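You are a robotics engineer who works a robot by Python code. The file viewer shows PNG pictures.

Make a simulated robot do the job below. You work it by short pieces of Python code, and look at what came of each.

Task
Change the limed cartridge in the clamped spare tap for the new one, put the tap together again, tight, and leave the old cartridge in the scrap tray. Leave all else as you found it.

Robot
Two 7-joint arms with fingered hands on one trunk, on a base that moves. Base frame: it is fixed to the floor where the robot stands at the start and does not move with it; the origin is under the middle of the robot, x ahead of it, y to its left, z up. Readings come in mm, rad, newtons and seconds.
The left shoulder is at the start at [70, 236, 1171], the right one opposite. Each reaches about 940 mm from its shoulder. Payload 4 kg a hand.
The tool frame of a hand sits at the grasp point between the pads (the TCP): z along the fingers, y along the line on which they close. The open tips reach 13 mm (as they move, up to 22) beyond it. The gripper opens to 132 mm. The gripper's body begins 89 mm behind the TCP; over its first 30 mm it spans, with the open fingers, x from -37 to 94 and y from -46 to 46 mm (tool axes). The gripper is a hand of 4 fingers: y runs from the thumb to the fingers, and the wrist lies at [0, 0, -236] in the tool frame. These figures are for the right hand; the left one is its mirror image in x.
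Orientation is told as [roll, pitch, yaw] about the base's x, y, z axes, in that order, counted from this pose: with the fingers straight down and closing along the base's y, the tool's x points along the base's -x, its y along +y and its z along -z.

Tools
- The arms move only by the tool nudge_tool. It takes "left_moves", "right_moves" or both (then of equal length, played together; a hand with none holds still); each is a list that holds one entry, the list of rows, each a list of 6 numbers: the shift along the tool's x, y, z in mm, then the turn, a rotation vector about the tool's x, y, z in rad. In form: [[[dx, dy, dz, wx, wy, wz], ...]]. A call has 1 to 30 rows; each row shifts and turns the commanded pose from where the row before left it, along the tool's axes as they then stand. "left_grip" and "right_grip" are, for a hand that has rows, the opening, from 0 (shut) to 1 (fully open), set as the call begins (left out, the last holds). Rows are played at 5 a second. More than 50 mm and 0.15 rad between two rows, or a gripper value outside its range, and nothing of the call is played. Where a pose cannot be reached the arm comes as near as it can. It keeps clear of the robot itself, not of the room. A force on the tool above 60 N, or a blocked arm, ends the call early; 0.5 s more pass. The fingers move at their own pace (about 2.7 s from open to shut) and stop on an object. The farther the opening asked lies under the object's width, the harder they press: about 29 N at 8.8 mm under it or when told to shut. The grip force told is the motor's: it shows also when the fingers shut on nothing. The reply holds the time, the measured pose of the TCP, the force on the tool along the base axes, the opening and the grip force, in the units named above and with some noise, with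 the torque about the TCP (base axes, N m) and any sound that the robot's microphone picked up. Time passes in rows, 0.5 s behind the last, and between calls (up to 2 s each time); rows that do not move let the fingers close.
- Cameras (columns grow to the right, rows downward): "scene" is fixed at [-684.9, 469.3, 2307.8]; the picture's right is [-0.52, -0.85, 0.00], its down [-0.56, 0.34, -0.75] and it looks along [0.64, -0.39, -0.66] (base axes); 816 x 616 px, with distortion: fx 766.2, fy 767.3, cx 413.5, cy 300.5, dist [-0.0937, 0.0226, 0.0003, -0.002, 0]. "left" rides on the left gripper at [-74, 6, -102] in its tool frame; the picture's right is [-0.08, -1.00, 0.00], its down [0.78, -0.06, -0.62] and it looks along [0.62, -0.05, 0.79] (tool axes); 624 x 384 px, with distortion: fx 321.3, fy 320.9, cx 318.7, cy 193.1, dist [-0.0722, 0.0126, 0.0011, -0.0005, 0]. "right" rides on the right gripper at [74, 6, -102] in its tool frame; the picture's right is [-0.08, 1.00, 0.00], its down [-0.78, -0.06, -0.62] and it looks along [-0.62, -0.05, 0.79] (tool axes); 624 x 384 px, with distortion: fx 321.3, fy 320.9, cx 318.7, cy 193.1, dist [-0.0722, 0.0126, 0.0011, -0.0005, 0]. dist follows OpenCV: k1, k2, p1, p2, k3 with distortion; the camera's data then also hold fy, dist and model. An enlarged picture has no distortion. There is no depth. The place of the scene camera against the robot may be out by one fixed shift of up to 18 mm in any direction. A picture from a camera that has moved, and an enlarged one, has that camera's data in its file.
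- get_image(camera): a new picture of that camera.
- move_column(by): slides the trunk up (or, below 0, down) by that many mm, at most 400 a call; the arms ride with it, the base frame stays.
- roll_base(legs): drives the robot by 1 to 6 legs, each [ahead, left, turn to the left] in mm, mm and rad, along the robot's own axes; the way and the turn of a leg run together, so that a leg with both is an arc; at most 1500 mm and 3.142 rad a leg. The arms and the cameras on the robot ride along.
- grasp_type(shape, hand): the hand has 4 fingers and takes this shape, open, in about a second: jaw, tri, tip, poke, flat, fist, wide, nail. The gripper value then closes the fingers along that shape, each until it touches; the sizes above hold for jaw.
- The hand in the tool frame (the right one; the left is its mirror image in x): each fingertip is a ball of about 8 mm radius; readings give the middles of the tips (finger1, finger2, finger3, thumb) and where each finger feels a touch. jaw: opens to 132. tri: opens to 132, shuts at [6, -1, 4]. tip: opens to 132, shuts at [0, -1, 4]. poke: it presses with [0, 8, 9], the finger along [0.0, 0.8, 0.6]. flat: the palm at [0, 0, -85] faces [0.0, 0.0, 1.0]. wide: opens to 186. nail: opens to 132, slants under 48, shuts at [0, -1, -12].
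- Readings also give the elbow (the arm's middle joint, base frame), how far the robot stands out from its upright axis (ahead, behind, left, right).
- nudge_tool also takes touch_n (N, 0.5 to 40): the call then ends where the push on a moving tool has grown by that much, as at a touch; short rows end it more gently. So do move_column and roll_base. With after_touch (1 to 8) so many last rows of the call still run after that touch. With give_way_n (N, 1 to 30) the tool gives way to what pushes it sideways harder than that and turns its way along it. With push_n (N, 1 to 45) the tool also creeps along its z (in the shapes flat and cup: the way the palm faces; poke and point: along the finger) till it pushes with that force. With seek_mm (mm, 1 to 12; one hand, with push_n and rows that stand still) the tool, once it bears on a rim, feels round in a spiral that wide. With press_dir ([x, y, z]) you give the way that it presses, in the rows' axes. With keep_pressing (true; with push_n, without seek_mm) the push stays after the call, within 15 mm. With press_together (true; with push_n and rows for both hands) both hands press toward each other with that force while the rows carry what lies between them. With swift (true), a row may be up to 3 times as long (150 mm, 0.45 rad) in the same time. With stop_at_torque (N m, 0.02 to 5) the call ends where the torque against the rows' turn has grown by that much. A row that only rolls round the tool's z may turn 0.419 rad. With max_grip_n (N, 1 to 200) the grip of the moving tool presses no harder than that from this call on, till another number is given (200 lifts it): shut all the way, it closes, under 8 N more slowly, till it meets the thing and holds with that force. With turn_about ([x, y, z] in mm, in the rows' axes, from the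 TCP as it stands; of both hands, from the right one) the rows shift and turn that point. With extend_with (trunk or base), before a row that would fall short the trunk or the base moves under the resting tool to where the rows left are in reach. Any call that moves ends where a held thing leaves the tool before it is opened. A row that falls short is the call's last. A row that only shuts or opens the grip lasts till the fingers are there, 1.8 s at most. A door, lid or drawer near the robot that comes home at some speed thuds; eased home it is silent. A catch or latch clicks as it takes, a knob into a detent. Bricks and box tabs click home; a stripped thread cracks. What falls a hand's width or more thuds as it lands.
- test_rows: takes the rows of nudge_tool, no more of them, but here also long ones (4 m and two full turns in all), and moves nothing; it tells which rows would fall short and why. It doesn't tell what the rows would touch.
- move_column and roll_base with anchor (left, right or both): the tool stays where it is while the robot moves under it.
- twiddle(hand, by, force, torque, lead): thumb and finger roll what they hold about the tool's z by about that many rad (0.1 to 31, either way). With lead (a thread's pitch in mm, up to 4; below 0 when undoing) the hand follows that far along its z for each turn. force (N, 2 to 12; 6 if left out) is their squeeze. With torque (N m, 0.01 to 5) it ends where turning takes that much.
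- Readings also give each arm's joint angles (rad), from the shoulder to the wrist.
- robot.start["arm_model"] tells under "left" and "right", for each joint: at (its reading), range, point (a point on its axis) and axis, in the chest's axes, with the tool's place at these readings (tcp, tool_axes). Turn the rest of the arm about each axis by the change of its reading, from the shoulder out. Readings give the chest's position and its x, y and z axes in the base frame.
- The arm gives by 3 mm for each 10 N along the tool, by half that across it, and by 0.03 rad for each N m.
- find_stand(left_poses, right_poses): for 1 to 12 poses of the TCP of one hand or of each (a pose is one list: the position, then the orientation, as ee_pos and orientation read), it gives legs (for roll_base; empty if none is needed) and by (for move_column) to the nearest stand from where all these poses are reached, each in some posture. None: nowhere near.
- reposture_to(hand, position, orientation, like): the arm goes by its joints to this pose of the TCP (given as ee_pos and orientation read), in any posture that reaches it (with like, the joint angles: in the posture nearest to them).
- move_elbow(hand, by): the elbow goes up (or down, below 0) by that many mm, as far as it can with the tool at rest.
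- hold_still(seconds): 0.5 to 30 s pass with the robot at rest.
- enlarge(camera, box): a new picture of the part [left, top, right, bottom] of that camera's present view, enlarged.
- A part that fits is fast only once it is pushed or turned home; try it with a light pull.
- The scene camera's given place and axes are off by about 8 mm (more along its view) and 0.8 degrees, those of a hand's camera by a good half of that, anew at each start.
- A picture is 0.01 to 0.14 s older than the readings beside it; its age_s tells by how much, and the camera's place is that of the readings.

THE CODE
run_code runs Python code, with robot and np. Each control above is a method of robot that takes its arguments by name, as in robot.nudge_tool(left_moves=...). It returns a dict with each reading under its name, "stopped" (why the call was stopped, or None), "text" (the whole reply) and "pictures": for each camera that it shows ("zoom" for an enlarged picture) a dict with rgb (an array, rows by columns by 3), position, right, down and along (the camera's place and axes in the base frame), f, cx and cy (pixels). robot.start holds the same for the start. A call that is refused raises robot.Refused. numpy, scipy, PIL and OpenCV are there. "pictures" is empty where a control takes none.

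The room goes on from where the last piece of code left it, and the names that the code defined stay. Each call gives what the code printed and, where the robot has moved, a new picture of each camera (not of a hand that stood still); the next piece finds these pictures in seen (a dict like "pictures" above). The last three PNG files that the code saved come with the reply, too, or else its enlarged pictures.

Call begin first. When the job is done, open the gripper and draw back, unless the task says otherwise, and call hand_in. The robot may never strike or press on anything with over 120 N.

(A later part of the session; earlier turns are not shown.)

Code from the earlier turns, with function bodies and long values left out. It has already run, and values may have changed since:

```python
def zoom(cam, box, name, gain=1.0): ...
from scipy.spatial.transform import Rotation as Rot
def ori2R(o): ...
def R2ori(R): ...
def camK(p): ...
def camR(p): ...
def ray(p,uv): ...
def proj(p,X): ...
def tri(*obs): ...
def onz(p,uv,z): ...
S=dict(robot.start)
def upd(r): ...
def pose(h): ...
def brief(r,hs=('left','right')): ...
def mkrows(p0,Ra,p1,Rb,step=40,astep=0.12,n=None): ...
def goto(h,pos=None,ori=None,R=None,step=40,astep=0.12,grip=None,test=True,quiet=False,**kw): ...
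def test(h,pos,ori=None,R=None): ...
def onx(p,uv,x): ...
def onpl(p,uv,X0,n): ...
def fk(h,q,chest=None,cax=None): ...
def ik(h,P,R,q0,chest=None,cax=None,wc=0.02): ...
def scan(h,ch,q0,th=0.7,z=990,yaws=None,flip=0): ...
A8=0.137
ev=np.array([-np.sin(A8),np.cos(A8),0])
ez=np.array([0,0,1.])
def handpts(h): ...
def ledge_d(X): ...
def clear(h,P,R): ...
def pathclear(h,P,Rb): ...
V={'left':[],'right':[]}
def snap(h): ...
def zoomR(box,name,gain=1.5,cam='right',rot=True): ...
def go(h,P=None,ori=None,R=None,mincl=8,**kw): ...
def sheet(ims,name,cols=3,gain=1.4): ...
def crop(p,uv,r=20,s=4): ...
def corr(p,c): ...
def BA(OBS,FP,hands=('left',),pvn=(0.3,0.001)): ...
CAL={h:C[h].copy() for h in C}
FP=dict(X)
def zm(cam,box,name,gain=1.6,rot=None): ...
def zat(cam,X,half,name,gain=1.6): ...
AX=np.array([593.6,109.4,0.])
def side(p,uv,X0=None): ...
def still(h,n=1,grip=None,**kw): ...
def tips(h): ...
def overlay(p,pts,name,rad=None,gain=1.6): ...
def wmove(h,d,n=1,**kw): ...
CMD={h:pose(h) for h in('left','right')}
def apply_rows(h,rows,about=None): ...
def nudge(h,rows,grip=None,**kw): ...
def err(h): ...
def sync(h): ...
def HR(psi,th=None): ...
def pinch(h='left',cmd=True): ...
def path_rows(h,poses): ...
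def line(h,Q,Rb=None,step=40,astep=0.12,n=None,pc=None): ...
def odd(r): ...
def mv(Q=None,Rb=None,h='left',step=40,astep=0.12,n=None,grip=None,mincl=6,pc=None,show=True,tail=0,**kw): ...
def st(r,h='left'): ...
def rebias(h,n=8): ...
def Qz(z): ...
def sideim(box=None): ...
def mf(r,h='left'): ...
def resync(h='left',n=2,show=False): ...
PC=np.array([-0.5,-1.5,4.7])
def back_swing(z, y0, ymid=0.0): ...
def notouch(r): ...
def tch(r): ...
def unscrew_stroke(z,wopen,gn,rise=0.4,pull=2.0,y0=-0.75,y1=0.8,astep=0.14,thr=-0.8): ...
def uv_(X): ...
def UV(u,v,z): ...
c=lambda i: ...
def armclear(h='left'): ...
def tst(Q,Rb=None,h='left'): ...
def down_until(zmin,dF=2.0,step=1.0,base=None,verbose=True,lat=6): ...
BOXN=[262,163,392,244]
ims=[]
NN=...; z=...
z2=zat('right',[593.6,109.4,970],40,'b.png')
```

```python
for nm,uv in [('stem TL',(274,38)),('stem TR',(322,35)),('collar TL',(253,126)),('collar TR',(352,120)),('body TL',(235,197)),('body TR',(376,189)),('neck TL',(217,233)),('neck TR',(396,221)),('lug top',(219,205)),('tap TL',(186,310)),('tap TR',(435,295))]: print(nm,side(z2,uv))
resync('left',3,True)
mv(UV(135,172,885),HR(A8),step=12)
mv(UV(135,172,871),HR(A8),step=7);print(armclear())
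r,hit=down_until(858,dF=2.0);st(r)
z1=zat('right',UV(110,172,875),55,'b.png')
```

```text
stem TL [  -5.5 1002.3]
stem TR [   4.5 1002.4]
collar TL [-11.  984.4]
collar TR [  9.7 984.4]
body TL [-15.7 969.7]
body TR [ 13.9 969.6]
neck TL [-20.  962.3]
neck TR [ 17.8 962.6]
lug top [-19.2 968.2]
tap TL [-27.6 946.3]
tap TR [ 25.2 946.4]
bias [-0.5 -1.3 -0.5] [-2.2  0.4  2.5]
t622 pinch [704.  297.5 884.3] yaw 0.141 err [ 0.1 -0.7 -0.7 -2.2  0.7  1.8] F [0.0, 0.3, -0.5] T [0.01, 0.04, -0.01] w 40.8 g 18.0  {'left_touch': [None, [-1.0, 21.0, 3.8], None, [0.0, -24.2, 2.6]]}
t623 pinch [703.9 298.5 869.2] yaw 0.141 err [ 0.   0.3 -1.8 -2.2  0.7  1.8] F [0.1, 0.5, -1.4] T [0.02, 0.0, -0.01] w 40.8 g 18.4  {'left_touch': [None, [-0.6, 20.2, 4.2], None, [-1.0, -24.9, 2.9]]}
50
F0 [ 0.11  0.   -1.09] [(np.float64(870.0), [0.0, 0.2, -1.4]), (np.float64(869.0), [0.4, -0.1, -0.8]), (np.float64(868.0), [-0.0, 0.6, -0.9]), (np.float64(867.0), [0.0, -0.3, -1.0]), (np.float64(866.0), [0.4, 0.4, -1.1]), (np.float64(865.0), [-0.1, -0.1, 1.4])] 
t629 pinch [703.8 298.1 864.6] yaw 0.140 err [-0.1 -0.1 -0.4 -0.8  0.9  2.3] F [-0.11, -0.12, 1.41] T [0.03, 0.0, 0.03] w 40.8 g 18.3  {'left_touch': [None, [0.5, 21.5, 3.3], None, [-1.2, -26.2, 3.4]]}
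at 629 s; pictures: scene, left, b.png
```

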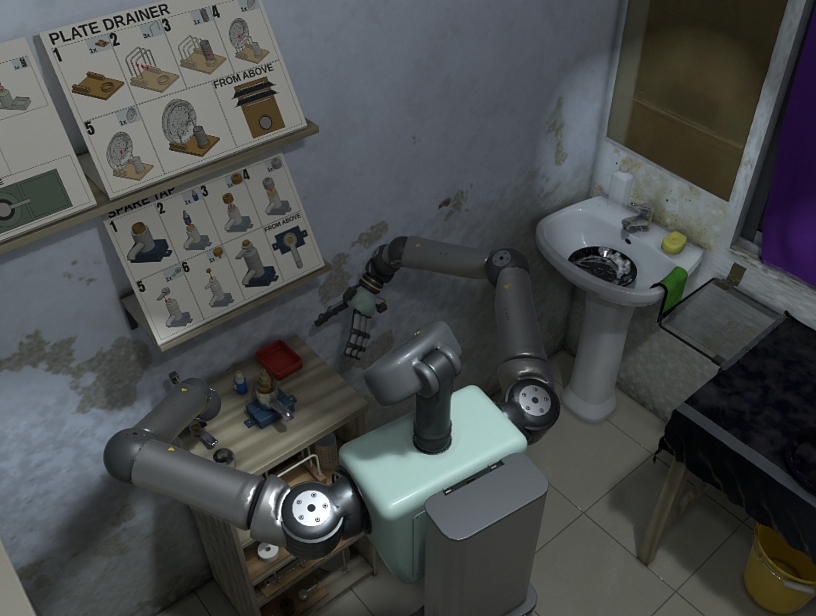

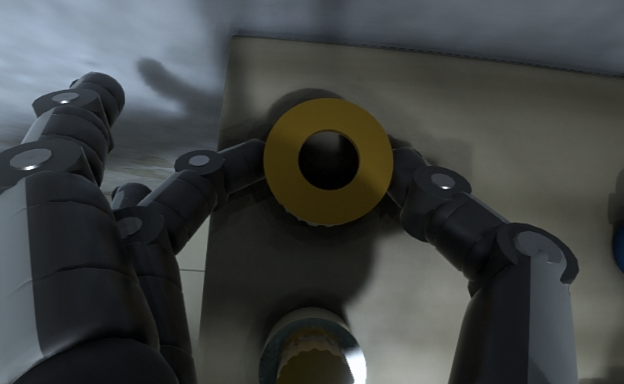

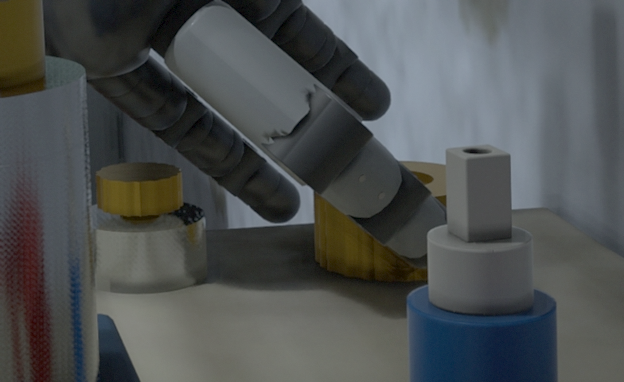

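```python
mv(UV(135,172,865.6),tail=1,show=False)
r=still('left',2,grip=62/132);st(r)
NUT_PARK=UV(135,172,865.6);pNut=zat('left',UV(135,172,875),40,'a.png')
mv(UV(130,172,895),step=10);resync('left',2,True)
mv(UV(60,172,960),HR(A8),step=25)
mv(UV(0,120,1020),step=25,grip=36/132)
mv(Qz(1020),step=25);resync('left',3,True)
pOld=zat('left',[593.6,109.4,975],30,'b.png')
mv(np.array([592.5,108.8,978]),HR(A8),step=10)
pOld2=zat('left',[593.6,109.4,975],30,'c.png')
```

```text
t631 pinch [703.5 298.  864.5] yaw 0.143 err [-0.4 -0.2 -1.1 -3.6  0.5  2.4] F [-0.06, 0.05, 0.48] T [0.03, 0.0, -0.02] w 62.3 g 0.0  
t633 pinch [699.8 298.6 892.8] yaw 0.143 err [ 0.9  1.1 -2.2 -3.6  0.5  2.4] F [-0.3, -0.3, -0.3] T [0.03, 0.0, 0.0] w 62.3 g 0.2  
bias [ 0.3  0.4 -1.7] [-3.6  0.5  2.4]
t635 pinch [628.5 287.5 962.1] yaw 0.127 err [-1.1 -0.5  2.1  4.7 -3.4 -5.7] F [-0.3, -0.5, -0.4] T [0.01, 0.0, 0.02] w 62.3 g 0.0  
t637 pinch [ 577.9  226.3 1021.3] yaw 0.127 err [ 0.7 -2.   1.3  4.7 -3.4 -5.7] F [0.0, 0.1, 0.8] T [-0.01, 0.02, -0.01] w 36.5 g 0.0  
t639 pinch [ 593.   109.2 1021.1] yaw 0.125 err [ 0.1 -0.4  1.1  6.  -3.2 -6.2] F [-0.2, 0.6, 0.1] T [-0.02, -0.01, -0.03] w 36.5 g 0.0  
bias [-0.1 -0.9  1.5] [ 5.1 -3.4 -5.9]
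t640 pinch [592.9 109.2 975.9] yaw 0.136 err [ 0.4  0.4 -2.1  2.5  2.4  1.9] F [0.0, -1.0, -0.1] T [0.01, -0.01, -0.01] w 36.5 g 0.1
at 640 s; pictures: scene, left, a.png, b.png, c.png
```

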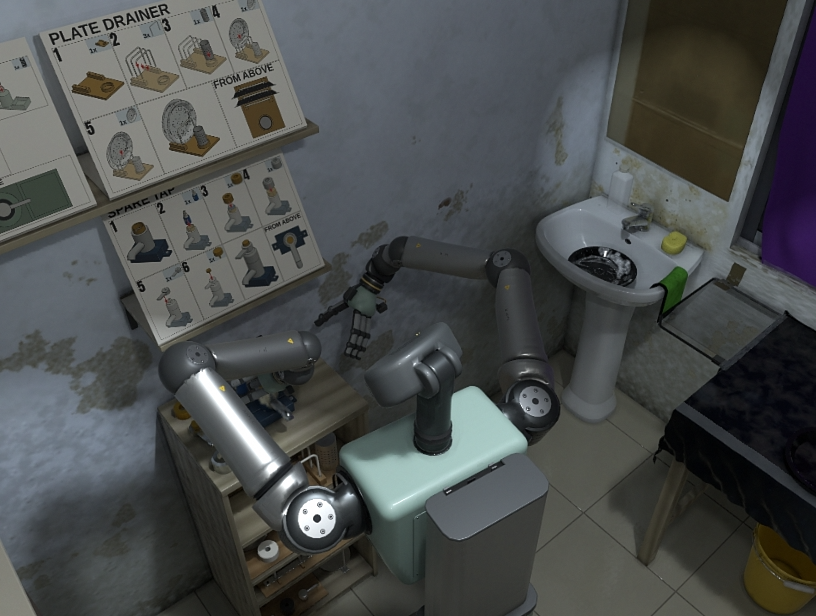

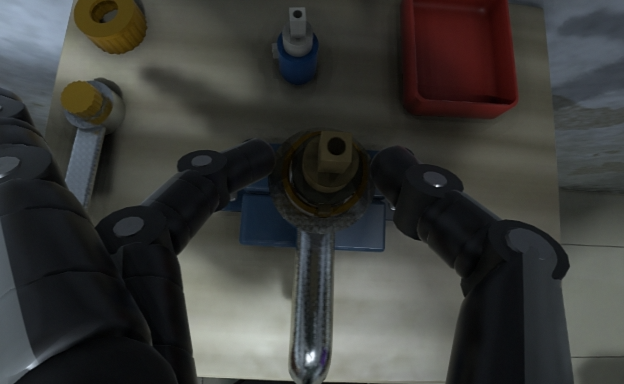

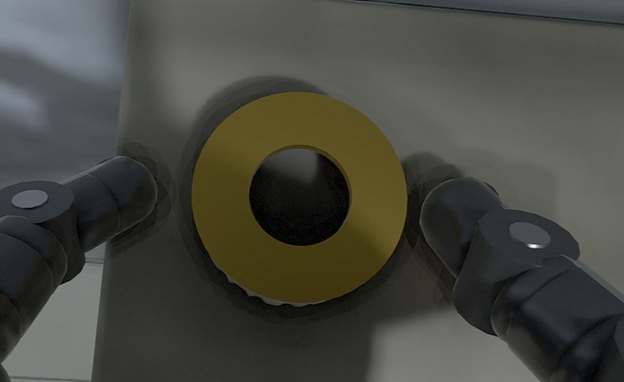

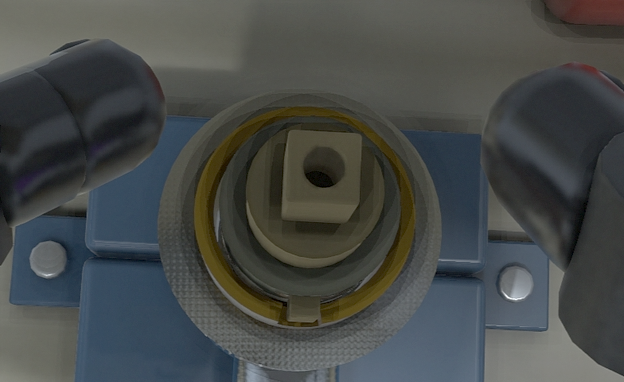

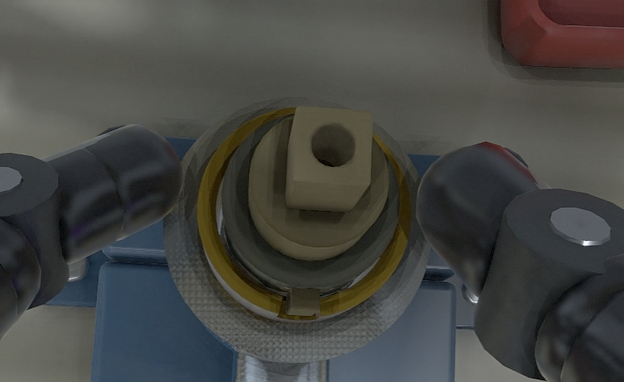

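```python
print(onz(pOld,(324,166),1002),onz(pOld2,(332,146),1002))
OLD=np.array([592.6,107.6,979.2]);mv(OLD)
r=still('left',4,grip=0.0,max_grip_n=25);st(r)
ims=[sideim(BOXN)]
for dz in (1.5,3,5,8):
    r=mv(OLD+[0,0,dz],step=1,tail=3)
    if mf(r)[2]<-12:break
ims.append(sideim(BOXN));sheet(ims,'a.png',cols=2,gain=1.6)
```

```text
[ 592.655  109.029 1002.   ] [ 593.868  109.147 1002.   ]
t641 pinch [592.4 108.6 977.4] yaw 0.136 err [-0.2  1.  -1.8  2.5  2.4  1.9] F [-0.3, 0.1, -0.4] T [0.01, -0.03, 0.01] w 36.5 g 0.1  
t643 pinch [592.6 108.5 977.3] yaw 0.136 err [-0.   0.9 -1.9  2.5  2.4  1.9] F [0.13, -0.35, 0.19] T [-0.02, 0.0, 0.0] w 16.4 g 24.9  {'left_touch': [None, [1.3, 11.2, 7.8], None, [-0.1, -10.4, 3.3]]}
t644 pinch [593.5 108.1 978.7] yaw 0.136 err [ 0.9  0.5 -2.   2.4  3.4  1.9] F [-0.01, -0.39, -0.51] T [0.04, 0.04, 0.02] w 16.4 g 24.5  {'left_touch': [None, [0.7, 10.9, 8.3], None, [0.4, -11.0, 3.5]]}
t645 pinch [592.4 108.7 980.4] yaw 0.136 err [-0.2  1.1 -1.8  3.   3.4  2.6] F [-0.16, 0.79, -0.28] T [0.03, 0.04, 0.01] w 16.2 g 25.1  {'left_touch': [None, [0.8, 12.4, 8.8], None, [0.2, -10.0, 3.5]]}
t646 pinch [592.4 108.7 982.9] yaw 0.136 err [-0.2  1.1 -1.3  2.8  5.4  2.6] F [-0.16, 0.87, -0.59] T [0.03, -0.01, 0.03] w 16.2 g 24.9  {'left_touch': [None, [0.8, 11.4, 8.6], None, [-0.3, -10.0, 4.4]]}
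t648 pinch [592.9 108.7 983.1] yaw 0.137 err [ 0.3  1.  -4.1  5.   4.7  5.7] F [-0.42, 0.83, -0.3] T [0.03, 0.02, 0.03] w 16.2 g 24.5  {'left_touch': [None, [1.5, 11.2, 7.9], None, [0.3, -9.8, 3.0]]}
at 648 s; pictures: scene, left, a.png
```

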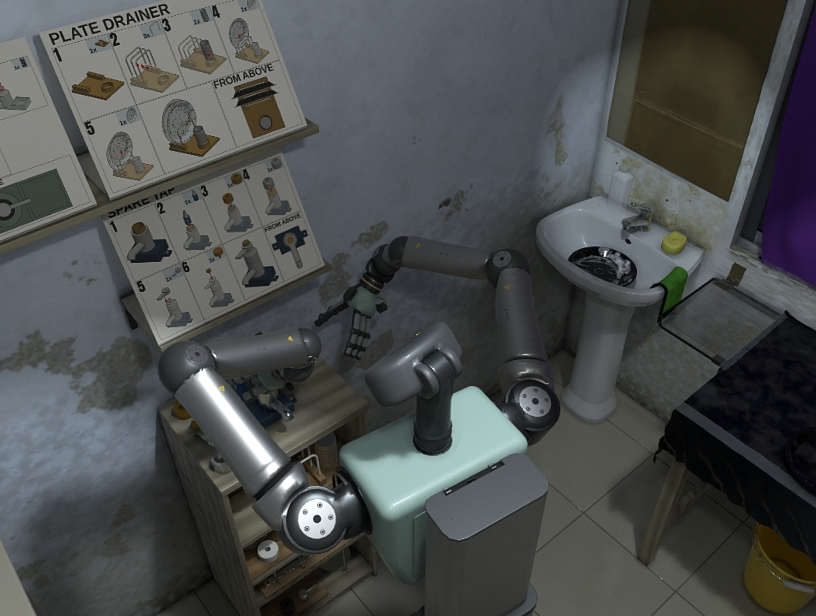

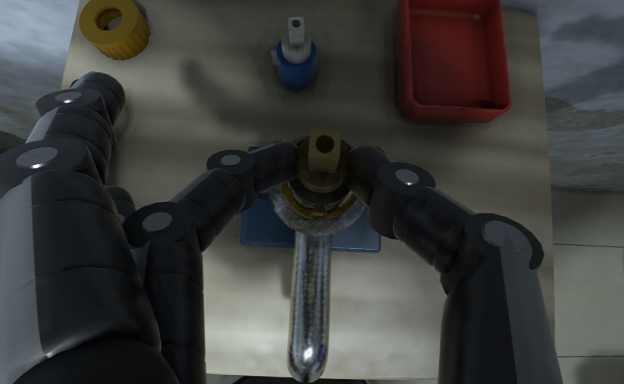

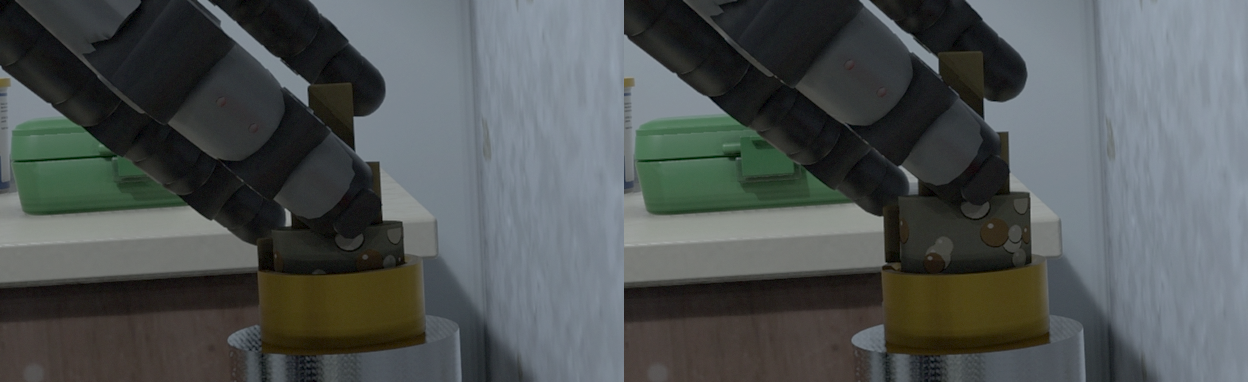

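```python
for zz in (998,1020):
    r=mv([OLD[0],OLD[1],zz],step=4,tail=2)
z1=zat('right',[593.6,109.4,990],50,'a.png')
pS=zat('left',[593.6,109.4,975],30,'b.png')
```

```text
t649 pinch [592.5 107.6 995.4] yaw 0.135 err [-0.1 -0.1 -2.6  5.   4.7  3.7] F [0.4, 1.49, -0.96] T [0.07, 0.01, -0.03] w 16.2 g 24.5  {'left_touch': [None, [1.5, 12.0, 8.4], None, [-1.0, -10.1, 3.7]]}
t650 pinch [ 594.7  108.3 1019.5] yaw 0.137 err [ 2.1  0.7 -0.5  3.6  4.5  4.3] F [0.41, -0.01, -0.14] T [-0.02, -0.02, 0.0] w 16.2 g 25.2  {'left_touch': [None, [0.9, 10.8, 7.0], None, [0.2, -10.8, 4.1]]}
at 651 s; pictures: scene, left, a.png, b.png
```

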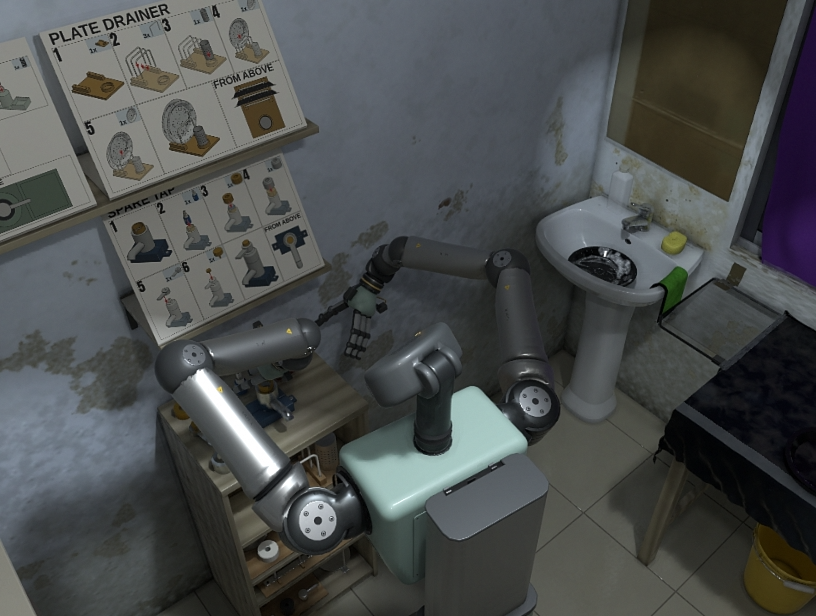

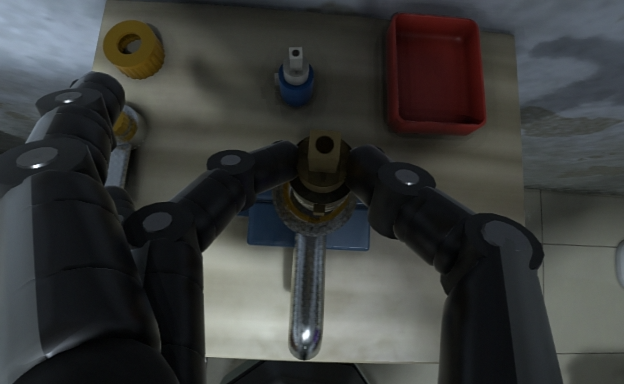

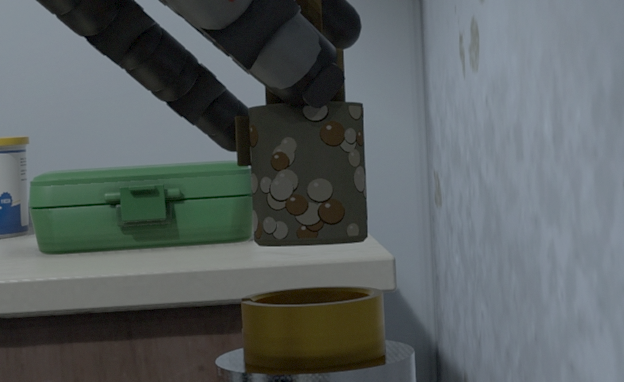

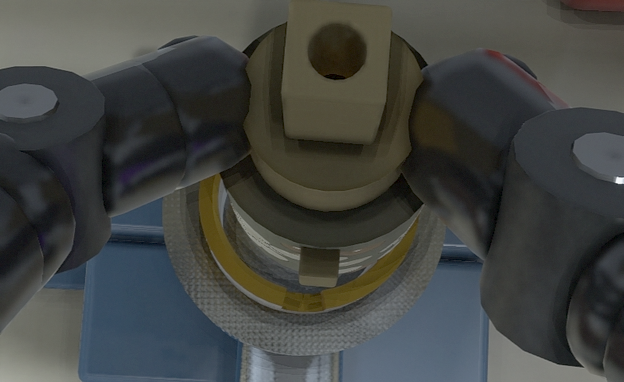

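```python
pl=corr(seen['left'],CAL['left'])
print('tray rim',[uv_(onz(pl,p,880)) for p in [(390,14),(478,19),(484,126),(397,124)]],'floor',[uv_(onz(pl,p,855)) for p in [(395,34),(464,38)]])
RIGHT_OBS=CMD['right']=pose('right')
mv(pinch('right')-ev*70,h='right',step=25)
mv(UV(10,-60,1018),step=25);print(armclear())
mv(UV(40,-112,985),step=25);print(armclear())
tst(UV(118,-112,935))
mv(UV(80,-112,955),step=20);print(armclear(),S['left_joint angles'])
```

```text
tray rim [array([181.7, -64.5, 880. ]), array([ 187.3, -151.1,  880. ]), array([  79.1, -151.6,  880. ]), array([ 74.2, -71.3, 880. ])] floor [array([179.1, -76.6, 855. ]), array([ 183.2, -149.6,  855. ])]
t652 pinch [ 627.2 -169.1  983. ] yaw 1.717 err [ 1.6 -3.4 -1.2  0.2 -1.4 -1.4] F [0.0, 1.0, 0.9] T [-0.03, -0.01, 0.04] w 131.9 g 0.0  {'left_touch': [None, [1.4, 10.9, 8.3], None, [0.6, -10.7, 3.3]]}
t653 pinch [ 609.5   52.  1016.8] yaw 0.137 err [-2.2  0.7 -1.2  3.6  4.5  4.3] F [0.4, -0.3, -0.1] T [0.01, 0.0, 0.02] w 16.2 g 25.2  {'left_touch': [None, [0.8, 10.5, 7.8], None, [-0.3, -9.9, 4.3]]}
94
t654 pinch [648.1   2.8 982.6] yaw 0.135 err [-0.4 -1.1 -2.4  3.6  4.5  2.3] F [0.4, 0.8, -1.8] T [0.02, 0.01, 0.0] w 16.2 g 25.2  {'left_touch': [None, [0.6, 11.5, 7.6], None, [0.1, -10.3, 4.1]]}
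71
every row is in reach
t655 pinch [686.7  10.4 952.7] yaw 0.135 err [-1.5  1.  -2.3  3.2  2.5  1.6] F [-0.3, 0.3, -0.5] T [-0.01, -0.01, 0.0] w 16.3 g 25.0  {'left_touch': [None, [0.4, 10.8, 8.0], None, [-0.2, -11.2, 4.2]]}
55 [1.997, 0.03, -2.115, 1.492, -1.1, -0.337, -1.539]
at 655 s; pictures: scene, right, left
```

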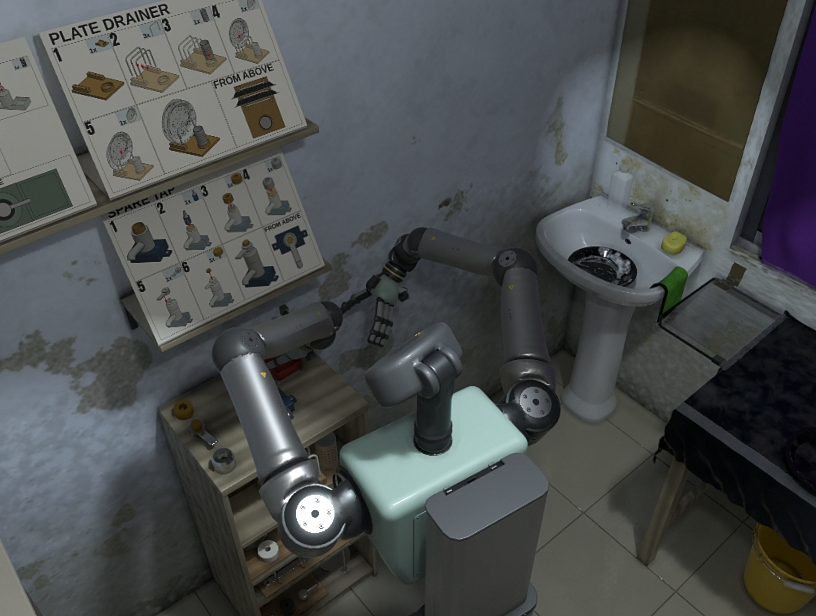

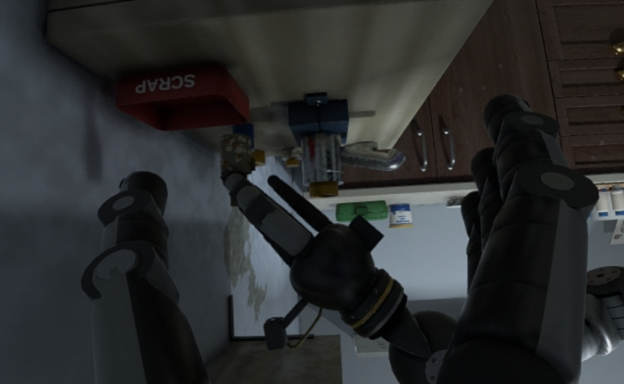

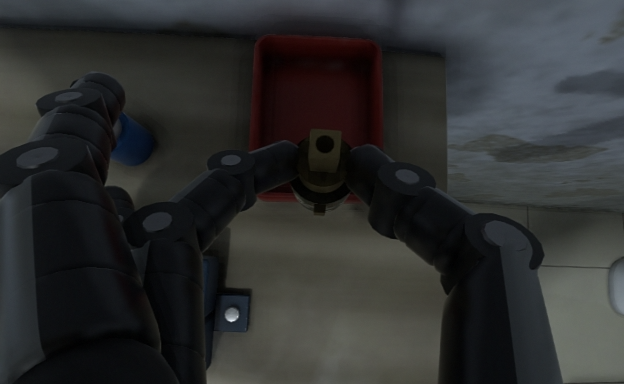

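```python
resync('left',3,True)
mv(UV(122,-114,932),HR(A8),step=15);print(armclear())
mv(UV(124,-114,906),step=10);print(armclear(),[uv_(t) for t in tips('left')])
r,hit=down_until(890,dF=1.5);st(r)
z1=zat('right',UV(120,-114,890),60,'a.png')
```

```text
bias [-1.4  0.2 -2. ] [3.5 3.8 2.7]
t656 pinch [729.7  13.2 931.8] yaw 0.140 err [-0.3  0.1 -0.2  0.7  0.1  3.7] F [-0.1, 0.0, 0.4] T [-0.02, 0.0, 0.02] w 16.3 g 25.3  {'left_touch': [None, [1.8, 10.9, 7.9], None, [0.2, -10.3, 3.8]]}
23
t658 pinch [732.5  11.5 905.7] yaw 0.140 err [ 0.5 -1.9 -0.3  0.7  0.1  3.7] F [-0.1, -0.2, -0.5] T [-0.02, 0.01, 0.03] w 16.3 g 25.1  {'left_touch': [None, [0.9, 10.7, 8.0], None, [0.1, -10.2, 3.8]]}
33 [array([139.2, -36.2, 922.5]), array([ 123. , -100.3,  905.2]), array([104.6, -27.6, 892.2]), array([ 122.7, -131.5,  906.2])]
F0 [ 0.2   0.17 -0.79] [(np.float64(905.0), [0.0, 0.4, -0.6]), (np.float64(904.0), [0.5, 0.1, -0.5]), (np.float64(903.0), [0.2, 0.5, -0.3]), (np.float64(902.0), [-0.1, 0.1, -0.5]), (np.float64(901.0), [0.4, 0.2, -0.7]), (np.float64(900.0), [0.1, 0.1, 0.0]), (np.float64(899.0), [-0.2, 0.0, 0.7]), (np.float64(898.0), [-0.1, -0.3, 2.6])] 
t666 pinch [732.8  13.5 900.4] yaw 0.138 err [ 0.8  0.1  2.4  0.5 -4.   1. ] F [-0.11, -0.28, 2.59] T [-0.02, -0.01, -0.02] w 15.3 g 24.8  {'left_touch': [None, [1.8, 10.6, 8.6], None, [0.1, -11.5, 4.3]]}
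at 666 s; pictures: scene, left, a.png
```

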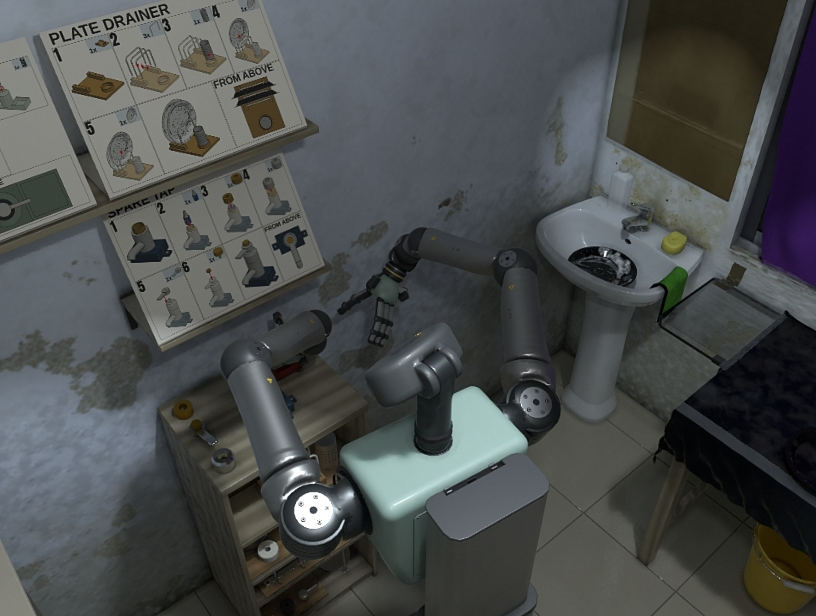

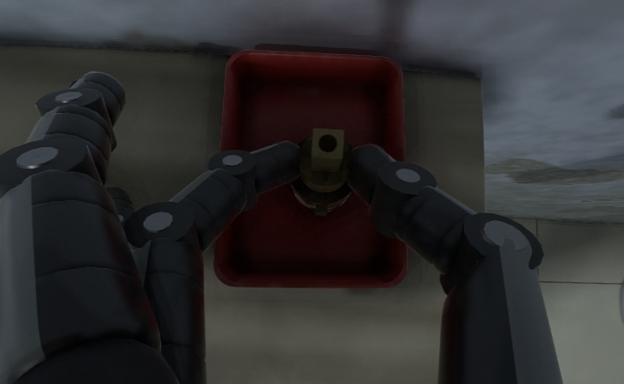

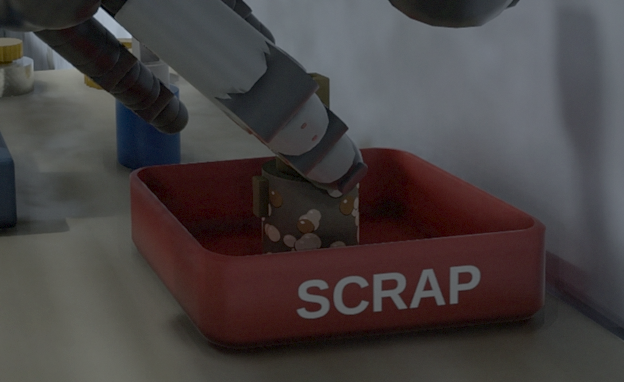

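```python
mv(UV(124,-114,899.4),tail=1,show=False)
r=still('left',2,grip=34/132);st(r)
mv(UV(120,-114,932),step=10);print(armclear());resync('left',2,True)
mv(UV(80,-112,955),HR(A8),step=20,show=False)
mv(UV(40,-112,985),step=25,show=False)
mv(UV(10,-60,1010),step=25)
mv(UV(15,0,1000),step=25);resync('left',2,True)
pS=zat('left',[593.6,109.4,955],30,'a.png')
pN=zat('left',[698.6,142.8,900],30,'b.png')
z1=zat('right',UV(120,-114,890),60,'c.png')
```

```text
t668 pinch [731.9  13.4 900. ] yaw 0.139 err [-0.1  0.   0.6  1.  -1.9  2.7] F [-0.02, -0.14, 0.37] T [0.03, 0.0, -0.03] w 33.1 g 0.0  
t669 pinch [729.2  12.3 933.4] yaw 0.139 err [ 1.1 -0.5  1.4  1.  -1.9  2.7] F [-0.8, -0.3, -0.4] T [0.02, -0.02, 0.0] w 33.1 g 0.2  
23
bias [ 0.5 -0.3  1. ] [ 1.  -1.9  2.7]
t672 pinch [ 611.    52.6 1009. ] yaw 0.140 err [-0.7  1.3 -1.  -2.5 -2.4  0.1] F [-0.5, -0.4, 1.0] T [0.02, 0.01, -0.03] w 33.1 g 0.0  
t673 pinch [608.4 112.5 998.5] yaw 0.139 err [-0.1  1.1 -1.5 -2.6 -1.4 -0.9] F [0.2, 0.2, 0.0] T [-0.01, -0.01, -0.01] w 33.1 g 0.1  
bias [-0.4  1.2 -1.3] [-2.6 -1.9 -0.4]
at 673 s; pictures: scene, left, a.png, b.png, c.png
```

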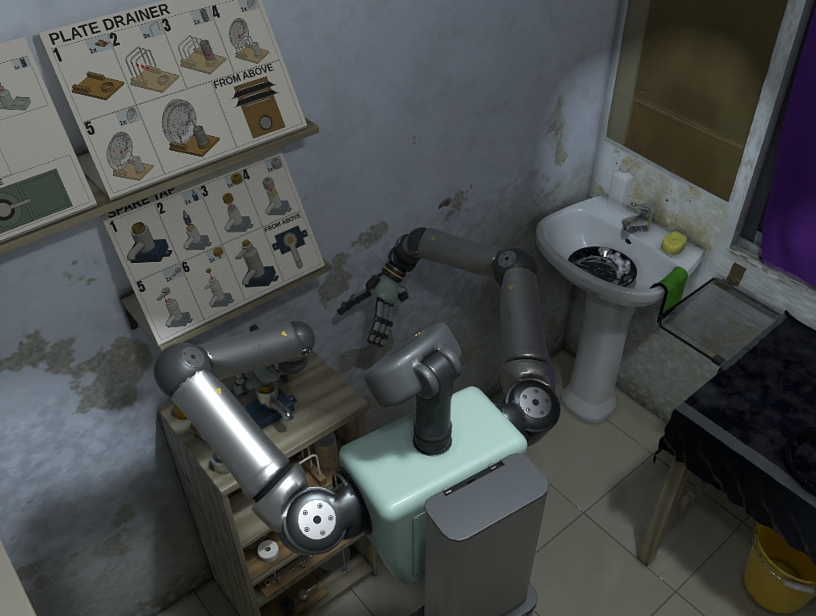

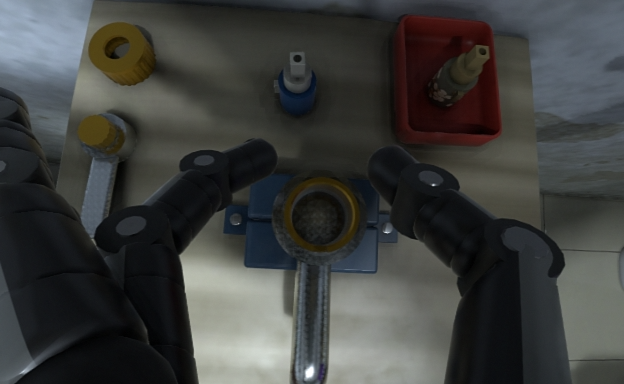

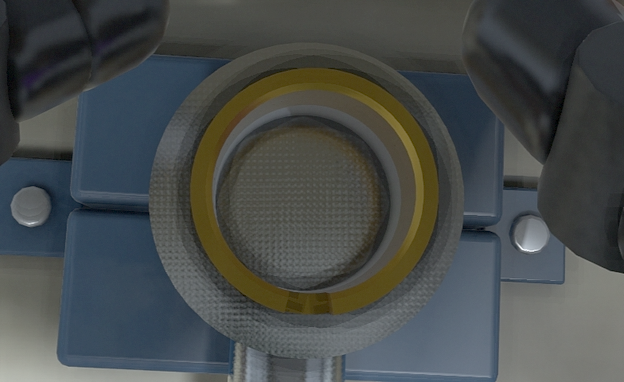

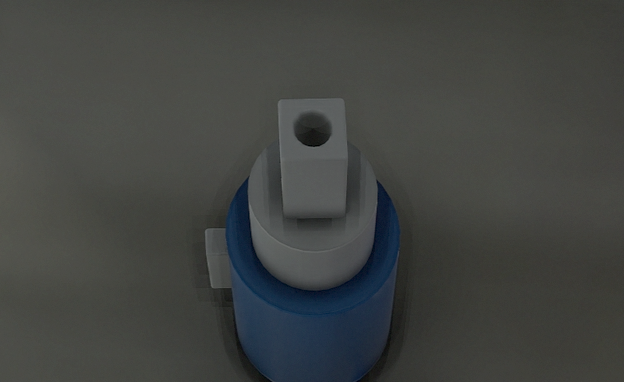

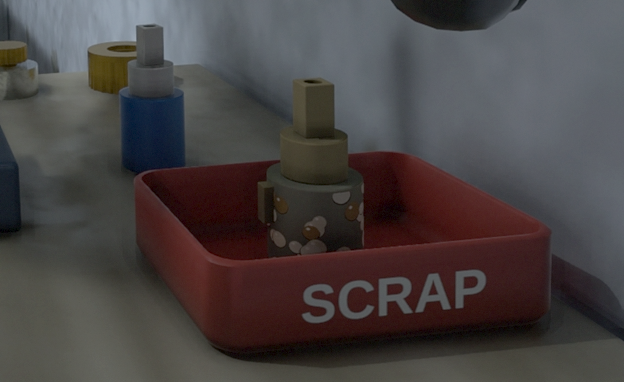

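```python
c4=np.array([onz(pN,p,920) for p in [(279,99),(344,99),(347,158),(280,158)]]);print([uv_(c) for c in c4],onz(pN,(313,129),920))
d1=(c4[0]-c4[1])+(c4[3]-c4[2]);d2=(c4[0]-c4[3])+(c4[1]-c4[2])
print('lug dir deg',np.degrees(np.arctan2(d1[1],d1[0])),np.degrees(np.arctan2(d2[1],d2[0]))+90)
ring=np.array([onz(pS,p,962.5) for p in [(314,68),(438,190),(191,190),(240,288),(390,288)]])
A_=np.c_[2*ring[:,:2],np.ones(5)];sol=np.linalg.lstsq(A_,(ring[:,:2]**2).sum(1),rcond=None)[0];print('neck centre',sol[:2],np.sqrt(sol[2]+sol[:2]@sol[:2]))
sl=[onz(pS,p,962.5) for p in [(287,303),(331,303)]];m=(sl[0]+sl[1])/2;print('slot',np.linalg.norm(sl[0]-sl[1]),np.degrees(np.arctan2(m[1]-sol[1],m[0]-sol[0]))%360)
b=FP['boltL']-FP['boltR'];print('clamp dir',np.degrees(np.arctan2(b[1],b[0]))+90)
pl=corr(seen['left'],CAL['left']);P,R_=pose('left')
for nm,uv,x in [('th distal',(433,179),-9),('th mid',(527,242),-11),('f distal',(204,160),-8),('f mid',(130,226),-9)]:
    X=onpl(pl,uv,P+R_@np.array([x,0,0]),R_[:,0]);print(nm,(R_.T@(X-P)).round())
```

```text
[array([112.5,  24. , 920. ]), array([113.3,  14.3, 920. ]), array([103.9,  13.4, 920. ]), array([103.1,  23.3, 920. ])] [698.147 142.648 920.   ]
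lug dir deg 102.84937944429261 102.95941354596609
neck centre [593.347 109.305] 18.680817739033476
slot 6.5839211712672725 187.33415198455114
clamp dir 187.5603451706233
th distal [ -9. -37. -11.]
th mid [-11. -55. -42.]
f distal [-8. 43. -6.]
f mid [ -9.  53. -41.]
at 673 s; pictures: none, as the robot has not moved
```

```python
def handspheres():
    S_=[]
    def cap(a,b,ra,rb,n=5):
        for s in np.linspace(0,1,n):S_.append(np.r_[np.array(a)*(1-s)+np.array(b)*s,ra*(1-s)+rb*s])
    cap([0,-26,3],[0,-37,-11],9,11);cap([0,-37,-11],[0,-55,-42],11,14);cap([0,-55,-42],[0,-38,-100],14,15)
    cap([0,25,5],[0,43,-6],8,10);cap([0,43,-6],[0,53,-41],10,12);cap([0,53,-41],[0,38,-90],12,12)
    for x in(-23,23):cap([x,98,-8],[x,80,-50],9,12);cap([x,80,-50],[x,40,-90],12,12)
    for x in(-18,18):
        for y in(-26,26):cap([x,y,-105],[x,y,-125],22,22,2)
    cap([35,0,-100],[35,0,-135],18,18,3)
    cap([0,0,-150],[0,0,-236],36,46)
    return np.array(S_)
HS=handspheres()
def cyl_d(X,c,r,ztop): return np.hypot(np.maximum(np.linalg.norm(X[:,:2]-np.array(c)[:2],axis=1)-r,0),np.maximum(X[:,2]-ztop,0))
def tapclear(P,R_):
    X=HS[:,:3]@R_.T+P
    return round(float((np.minimum(cyl_d(X,AX,26.3,946.4),cyl_d(X,AX,19,962.5))-HS[:,3]).min()))
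CN=np.array([698.3,142.7,896.5]);q=np.array(S['left_joint angles'])
for th in(0.6,0.7,0.8):
  for dy in(-0.7,-0.8,-0.9,-1.0):
    Rb=HR(A8+dy,th);P=CN-Rb@PC;qq,e,m=ik('left',P,Rb,np.array([2.2,0.8,-2.17,2.0,-0.6,-0.15,-2.5]),wc=0.2)
    pts=fk('left',qq)[2];seg=[pts[3]+(pts[4]-pts[3])*s for s in np.linspace(0,1,8)]+[pts[5]]
    R1=HR(A8+dy+1.478,th)
    print(th,dy,'tap',tapclear(P,Rb),'ledge',clear('left',P,Rb),'arm',round(float((ledge_d(np.array(seg))-52).min())),qq.round(2),round(e,2),'| insert ledge',clear('left',Qz(1016)-R1@PC,R1)[0])
```

```text
0.6 -0.7 tap 9 ledge (59, 40, 100) arm -11 [ 1.81  0.62 -2.01  1.5  -0.72  0.01 -2.77] 0.0 | insert ledge 24
0.6 -0.8 tap 9 ledge (59, 40, 100) arm -10 [ 1.84  0.62 -2.07  1.47 -0.66  0.11 -2.85] 0.0 | insert ledge 25
0.6 -0.9 tap 10 ledge (59, 40, 100) arm -14 [ 1.87  0.6  -2.14  1.44 -0.59  0.21 -2.93] 0.0 | insert ledge 25
0.6 -1.0 tap 10 ledge (59, 41, 100) arm -17 [ 1.9   0.58 -2.22  1.4  -0.52  0.32 -2.99] 0.0 | insert ledge 25
0.7 -0.7 tap 5 ledge (74, 50, 91) arm 10 [ 1.78  0.7  -1.99  1.58 -0.62 -0.08 -2.81] 0.0 | insert ledge 25
0.7 -0.8 tap 6 ledge (74, 49, 91) arm 9 [ 1.81  0.69 -2.06  1.54 -0.56  0.03 -2.89] 0.0 | insert ledge 25
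0.7 -0.9 tap 8 ledge (74, 48, 91) arm 7 [ 1.84  0.68 -2.13  1.5  -0.49  0.15 -2.95] 0.0 | insert ledge 25
0.7 -1.0 tap 9 ledge (74, 48, 91) arm 3 [ 1.88  0.65 -2.22  1.46 -0.41  0.27 -3.  ] 0.0 | insert ledge 25
0.8 -0.7 tap 2 ledge (90, 60, 82) arm 35 [ 1.74  0.76 -2.    1.64 -0.49 -0.15 -2.85] 0.0 | insert ledge 27
0.8 -0.8 tap 5 ledge (90, 58, 82) arm 33 [ 1.77  0.76 -2.06  1.6  -0.43 -0.03 -2.92] 0.0 | insert ledge 27
0.8 -0.9 tap 7 ledge (90, 56, 82) arm 29 [ 1.81  0.74 -2.13  1.55 -0.37  0.1  -2.99] 0.0 | insert ledge 27
0.8 -1.0 tap 8 ledge (90, 55, 82) arm 24 [ 1.87  0.7  -2.26  1.5  -0.26  0.23 -3.  ] 0.0 | insert ledge 27
at 673 s; pictures: none, as the robot has not moved
```

```python
DY=-0.85;RP=HR(A8+DY,0.8);hd=np.array([np.cos(A8+DY),np.sin(A8+DY),0])
CN=np.array([698.3,142.7,0])
W=[(UV(40,70,985),HR(A8-0.6,0.8)),(CN-25*hd+940*ez,RP),(CN+920*ez,RP),(CN+897*ez,RP)]
keep=CMD['left'];qq=np.array(S['left_joint angles']);allrows=[]
for Q,Rb in W:
    ps=line('left',Q,Rb,step=10);allrows+=path_rows('left',line('left',Q,Rb,step=30));out=[]
    for P,R_ in ps:
        qq,e,m=ik('left',P,R_,qq,wc=0.05);pts=fk('left',qq)[2];seg=[pts[3]+(pts[4]-pts[3])*s for s in np.linspace(0,1,8)]+[pts[5]]
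        out.append((tapclear(P,R_),clear('left',P,R_)[0],round(float((ledge_d(np.array(seg))-52).min()))))
    print(np.min(out,0),qq.round(2));CMD['left']=ps[-1]
CMD['left']=keep
print(robot.test_rows(left_moves=[allrows])['text'])
mv(*W[0],step=25);print(armclear(),S['left_joint angles'])
```

```text
[21 46 40] [ 1.78  1.01 -1.71  1.98 -0.85 -0.26 -2.7 ]
[ 9 35  2] [ 1.84  0.85 -2.    1.67 -0.53  0.04 -2.97]
[ 7 52  3] [ 1.82  0.76 -2.06  1.59 -0.45  0.05 -2.95]
[ 6 74 18] [ 1.79  0.75 -2.09  1.58 -0.4   0.03 -2.96]
every row is in reach
left fingertips at the last pose, as now bent (base frame): [[769.0, 218.0, 924.0], [716.0, 163.0, 896.0], [745.0, 239.0, 891.0], [681.0, 124.0, 897.0]]
t675 pinch [624.9 184.9 986.1] yaw -0.458 err [ 1.3  0.7  1.1 -1.9  8.8 -0.7] F [0.7, -0.2, -0.4] T [-0.02, 0.02, 0.0] w 33.3 g 0.1  
38 [2.128, 0.941, -2.161, 1.995, -0.642, -0.183, -2.594]
at 675 s; pictures: scene, left
```

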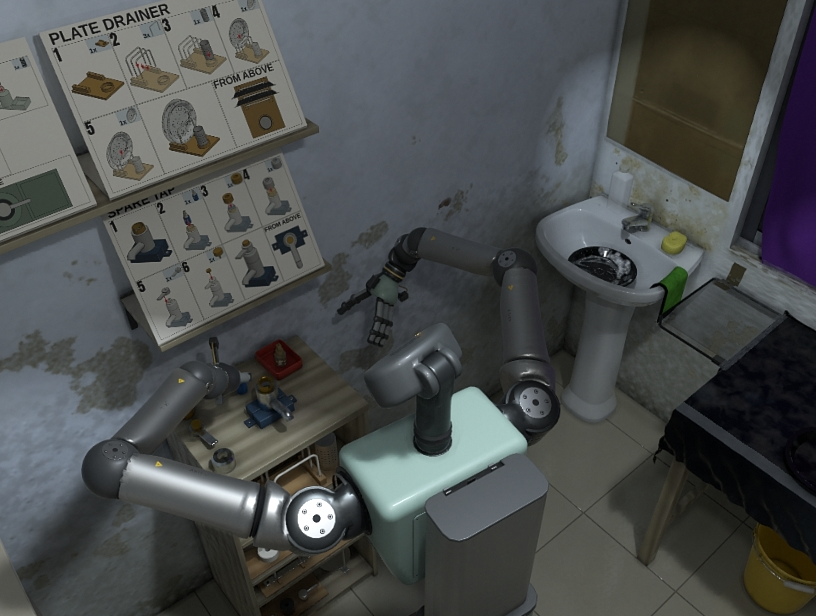

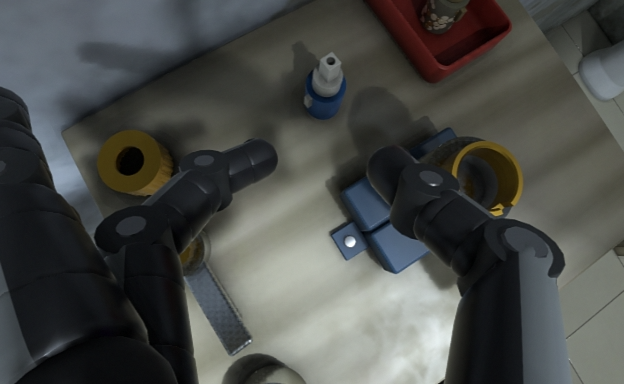

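```python
W=[(CN-45*hd+958*ez,HR(A8+DY,0.95)),(CN-20*hd+938*ez,HR(A8+DY,0.92)),(CN+918*ez,HR(A8+DY,0.87))]
for Q,Rb in W:
    c=min(tapclear(*p) for p in line('left',Q,Rb,step=5));print('tap clearance',c)
    if c<4: break
    mv(Q,Rb,step=12);print(armclear(),S['left_joint angles'])
    if armclear()<5:break
pN=zat('left',[698.3,142.7,905],30,'b.png')
```

```text
tap clearance 21
t676 pinch [665.5 173.7 957.4] yaw -0.708 err [ 1.3  1.5 -0.6 -0.9  6.1 -1.5] F [0.2, 0.2, 0.5] T [-0.02, 0.01, 0.01] w 33.3 g 0.0  
39 [1.943, 0.962, -2.176, 1.81, -0.291, 0.002, -2.976]
tap clearance 7
t677 pinch [684.6 154.8 937.6] yaw -0.712 err [ 1.5 -1.  -0.3 -0.1  5.4 -3.8] F [-0.1, -0.8, -0.8] T [-0.01, 0.01, 0.01] w 33.3 g 0.1  
31 [1.89, 0.869, -2.166, 1.721, -0.284, 0.009, -2.958]
tap clearance 4
t678 pinch [700.9 141.6 917.5] yaw -0.712 err [ 2.6 -1.1 -0.5 -4.6  2.6 -5.1] F [-0.3, -0.3, 0.7] T [0.05, 0.01, 0.0] w 33.3 g 0.0  
30 [1.852, 0.782, -2.161, 1.632, -0.304, 0.03, -2.934]
at 678 s; pictures: scene, left, b.png
```

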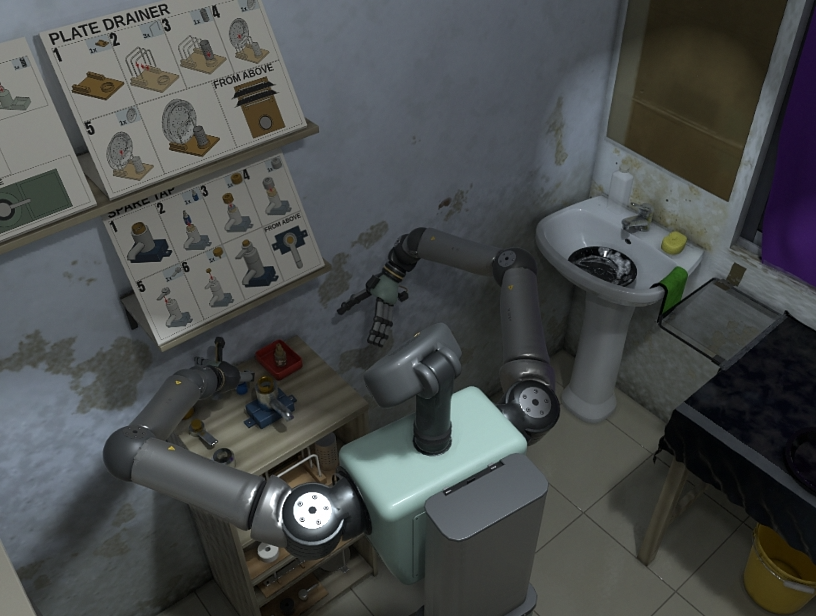

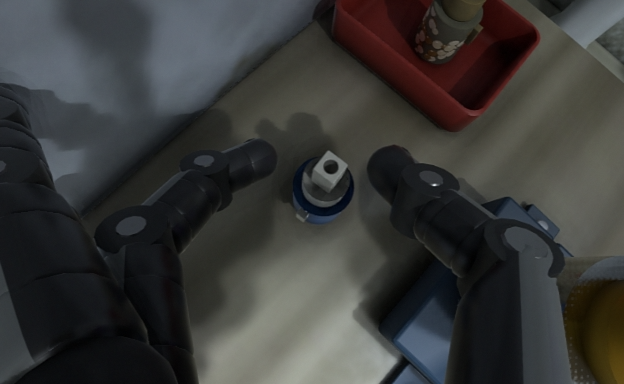

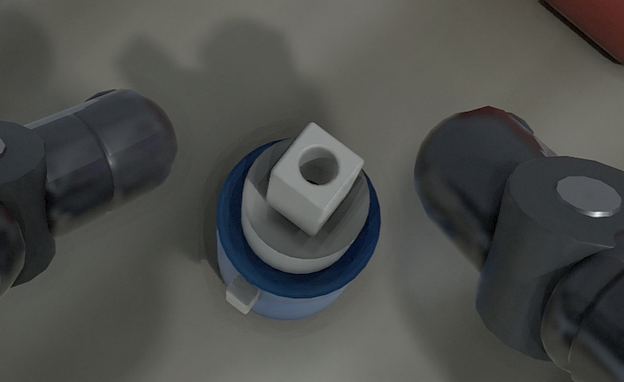

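```python
RTC=np.mean([p['tcp'][1].T@camR(p) for p in V['left']],0);U_,_,Vt_=np.linalg.svd(RTC);RTC=U_@Vt_
OFFC=np.array([-74,6,-102.])+RTC@CAL['left'][:3];RTC2=RTC@Rot.from_rotvec(CAL['left'][3:]).as_matrix()
def vis_pose(p):
    Rt=camR(p)@RTC2.T;return p['position']-Rt@OFFC,Rt
def vis_off(p,uv,dz):
    """horizontal offset from the pinch to a feature that lies dz above the pinch"""
    P,Rt=vis_pose(p);Q=P+Rt@PC;X=onz(p,uv,Q[2]+dz);return (X-Q)*[1,1,0]
o=vis_off(pN,(318,165),2);print(o,vis_pose(pN)[0],pose('left')[0])
Qn=pinch()+o;Qn[2]=908
mv(Qn,HR(A8+DY,0.83),step=5)
Qn[2]=897.0;mv(Qn,HR(A8+DY,0.8),step=4,tail=2);print(armclear())
pN=zat('left',[698.3,142.7,905],25,'b.png')
z1=zat('right',[698.3,142.7,895],40,'c.png')
```

```text
[-1.589 -0.682  0.   ] [698.464 146.975 918.909] [698.9 145.3 920.1]
t679 pinch [697.7 141.8 907.8] yaw -0.708 err [ 1.  -0.2 -0.2 -4.   4.7 -1.6] F [0.4, -0.5, -0.3] T [0.02, 0.03, 0.0] w 33.3 g 0.0  
t680 pinch [696.1 142.7 896.9] yaw -0.710 err [-0.6  0.7 -0.1 -3.3  1.5 -0.6] F [-0.08, -0.01, -0.21] T [0.02, -0.02, 0.0] w 33.3 g 0.0  
31
at 680 s; pictures: scene, left, b.png, c.png
```

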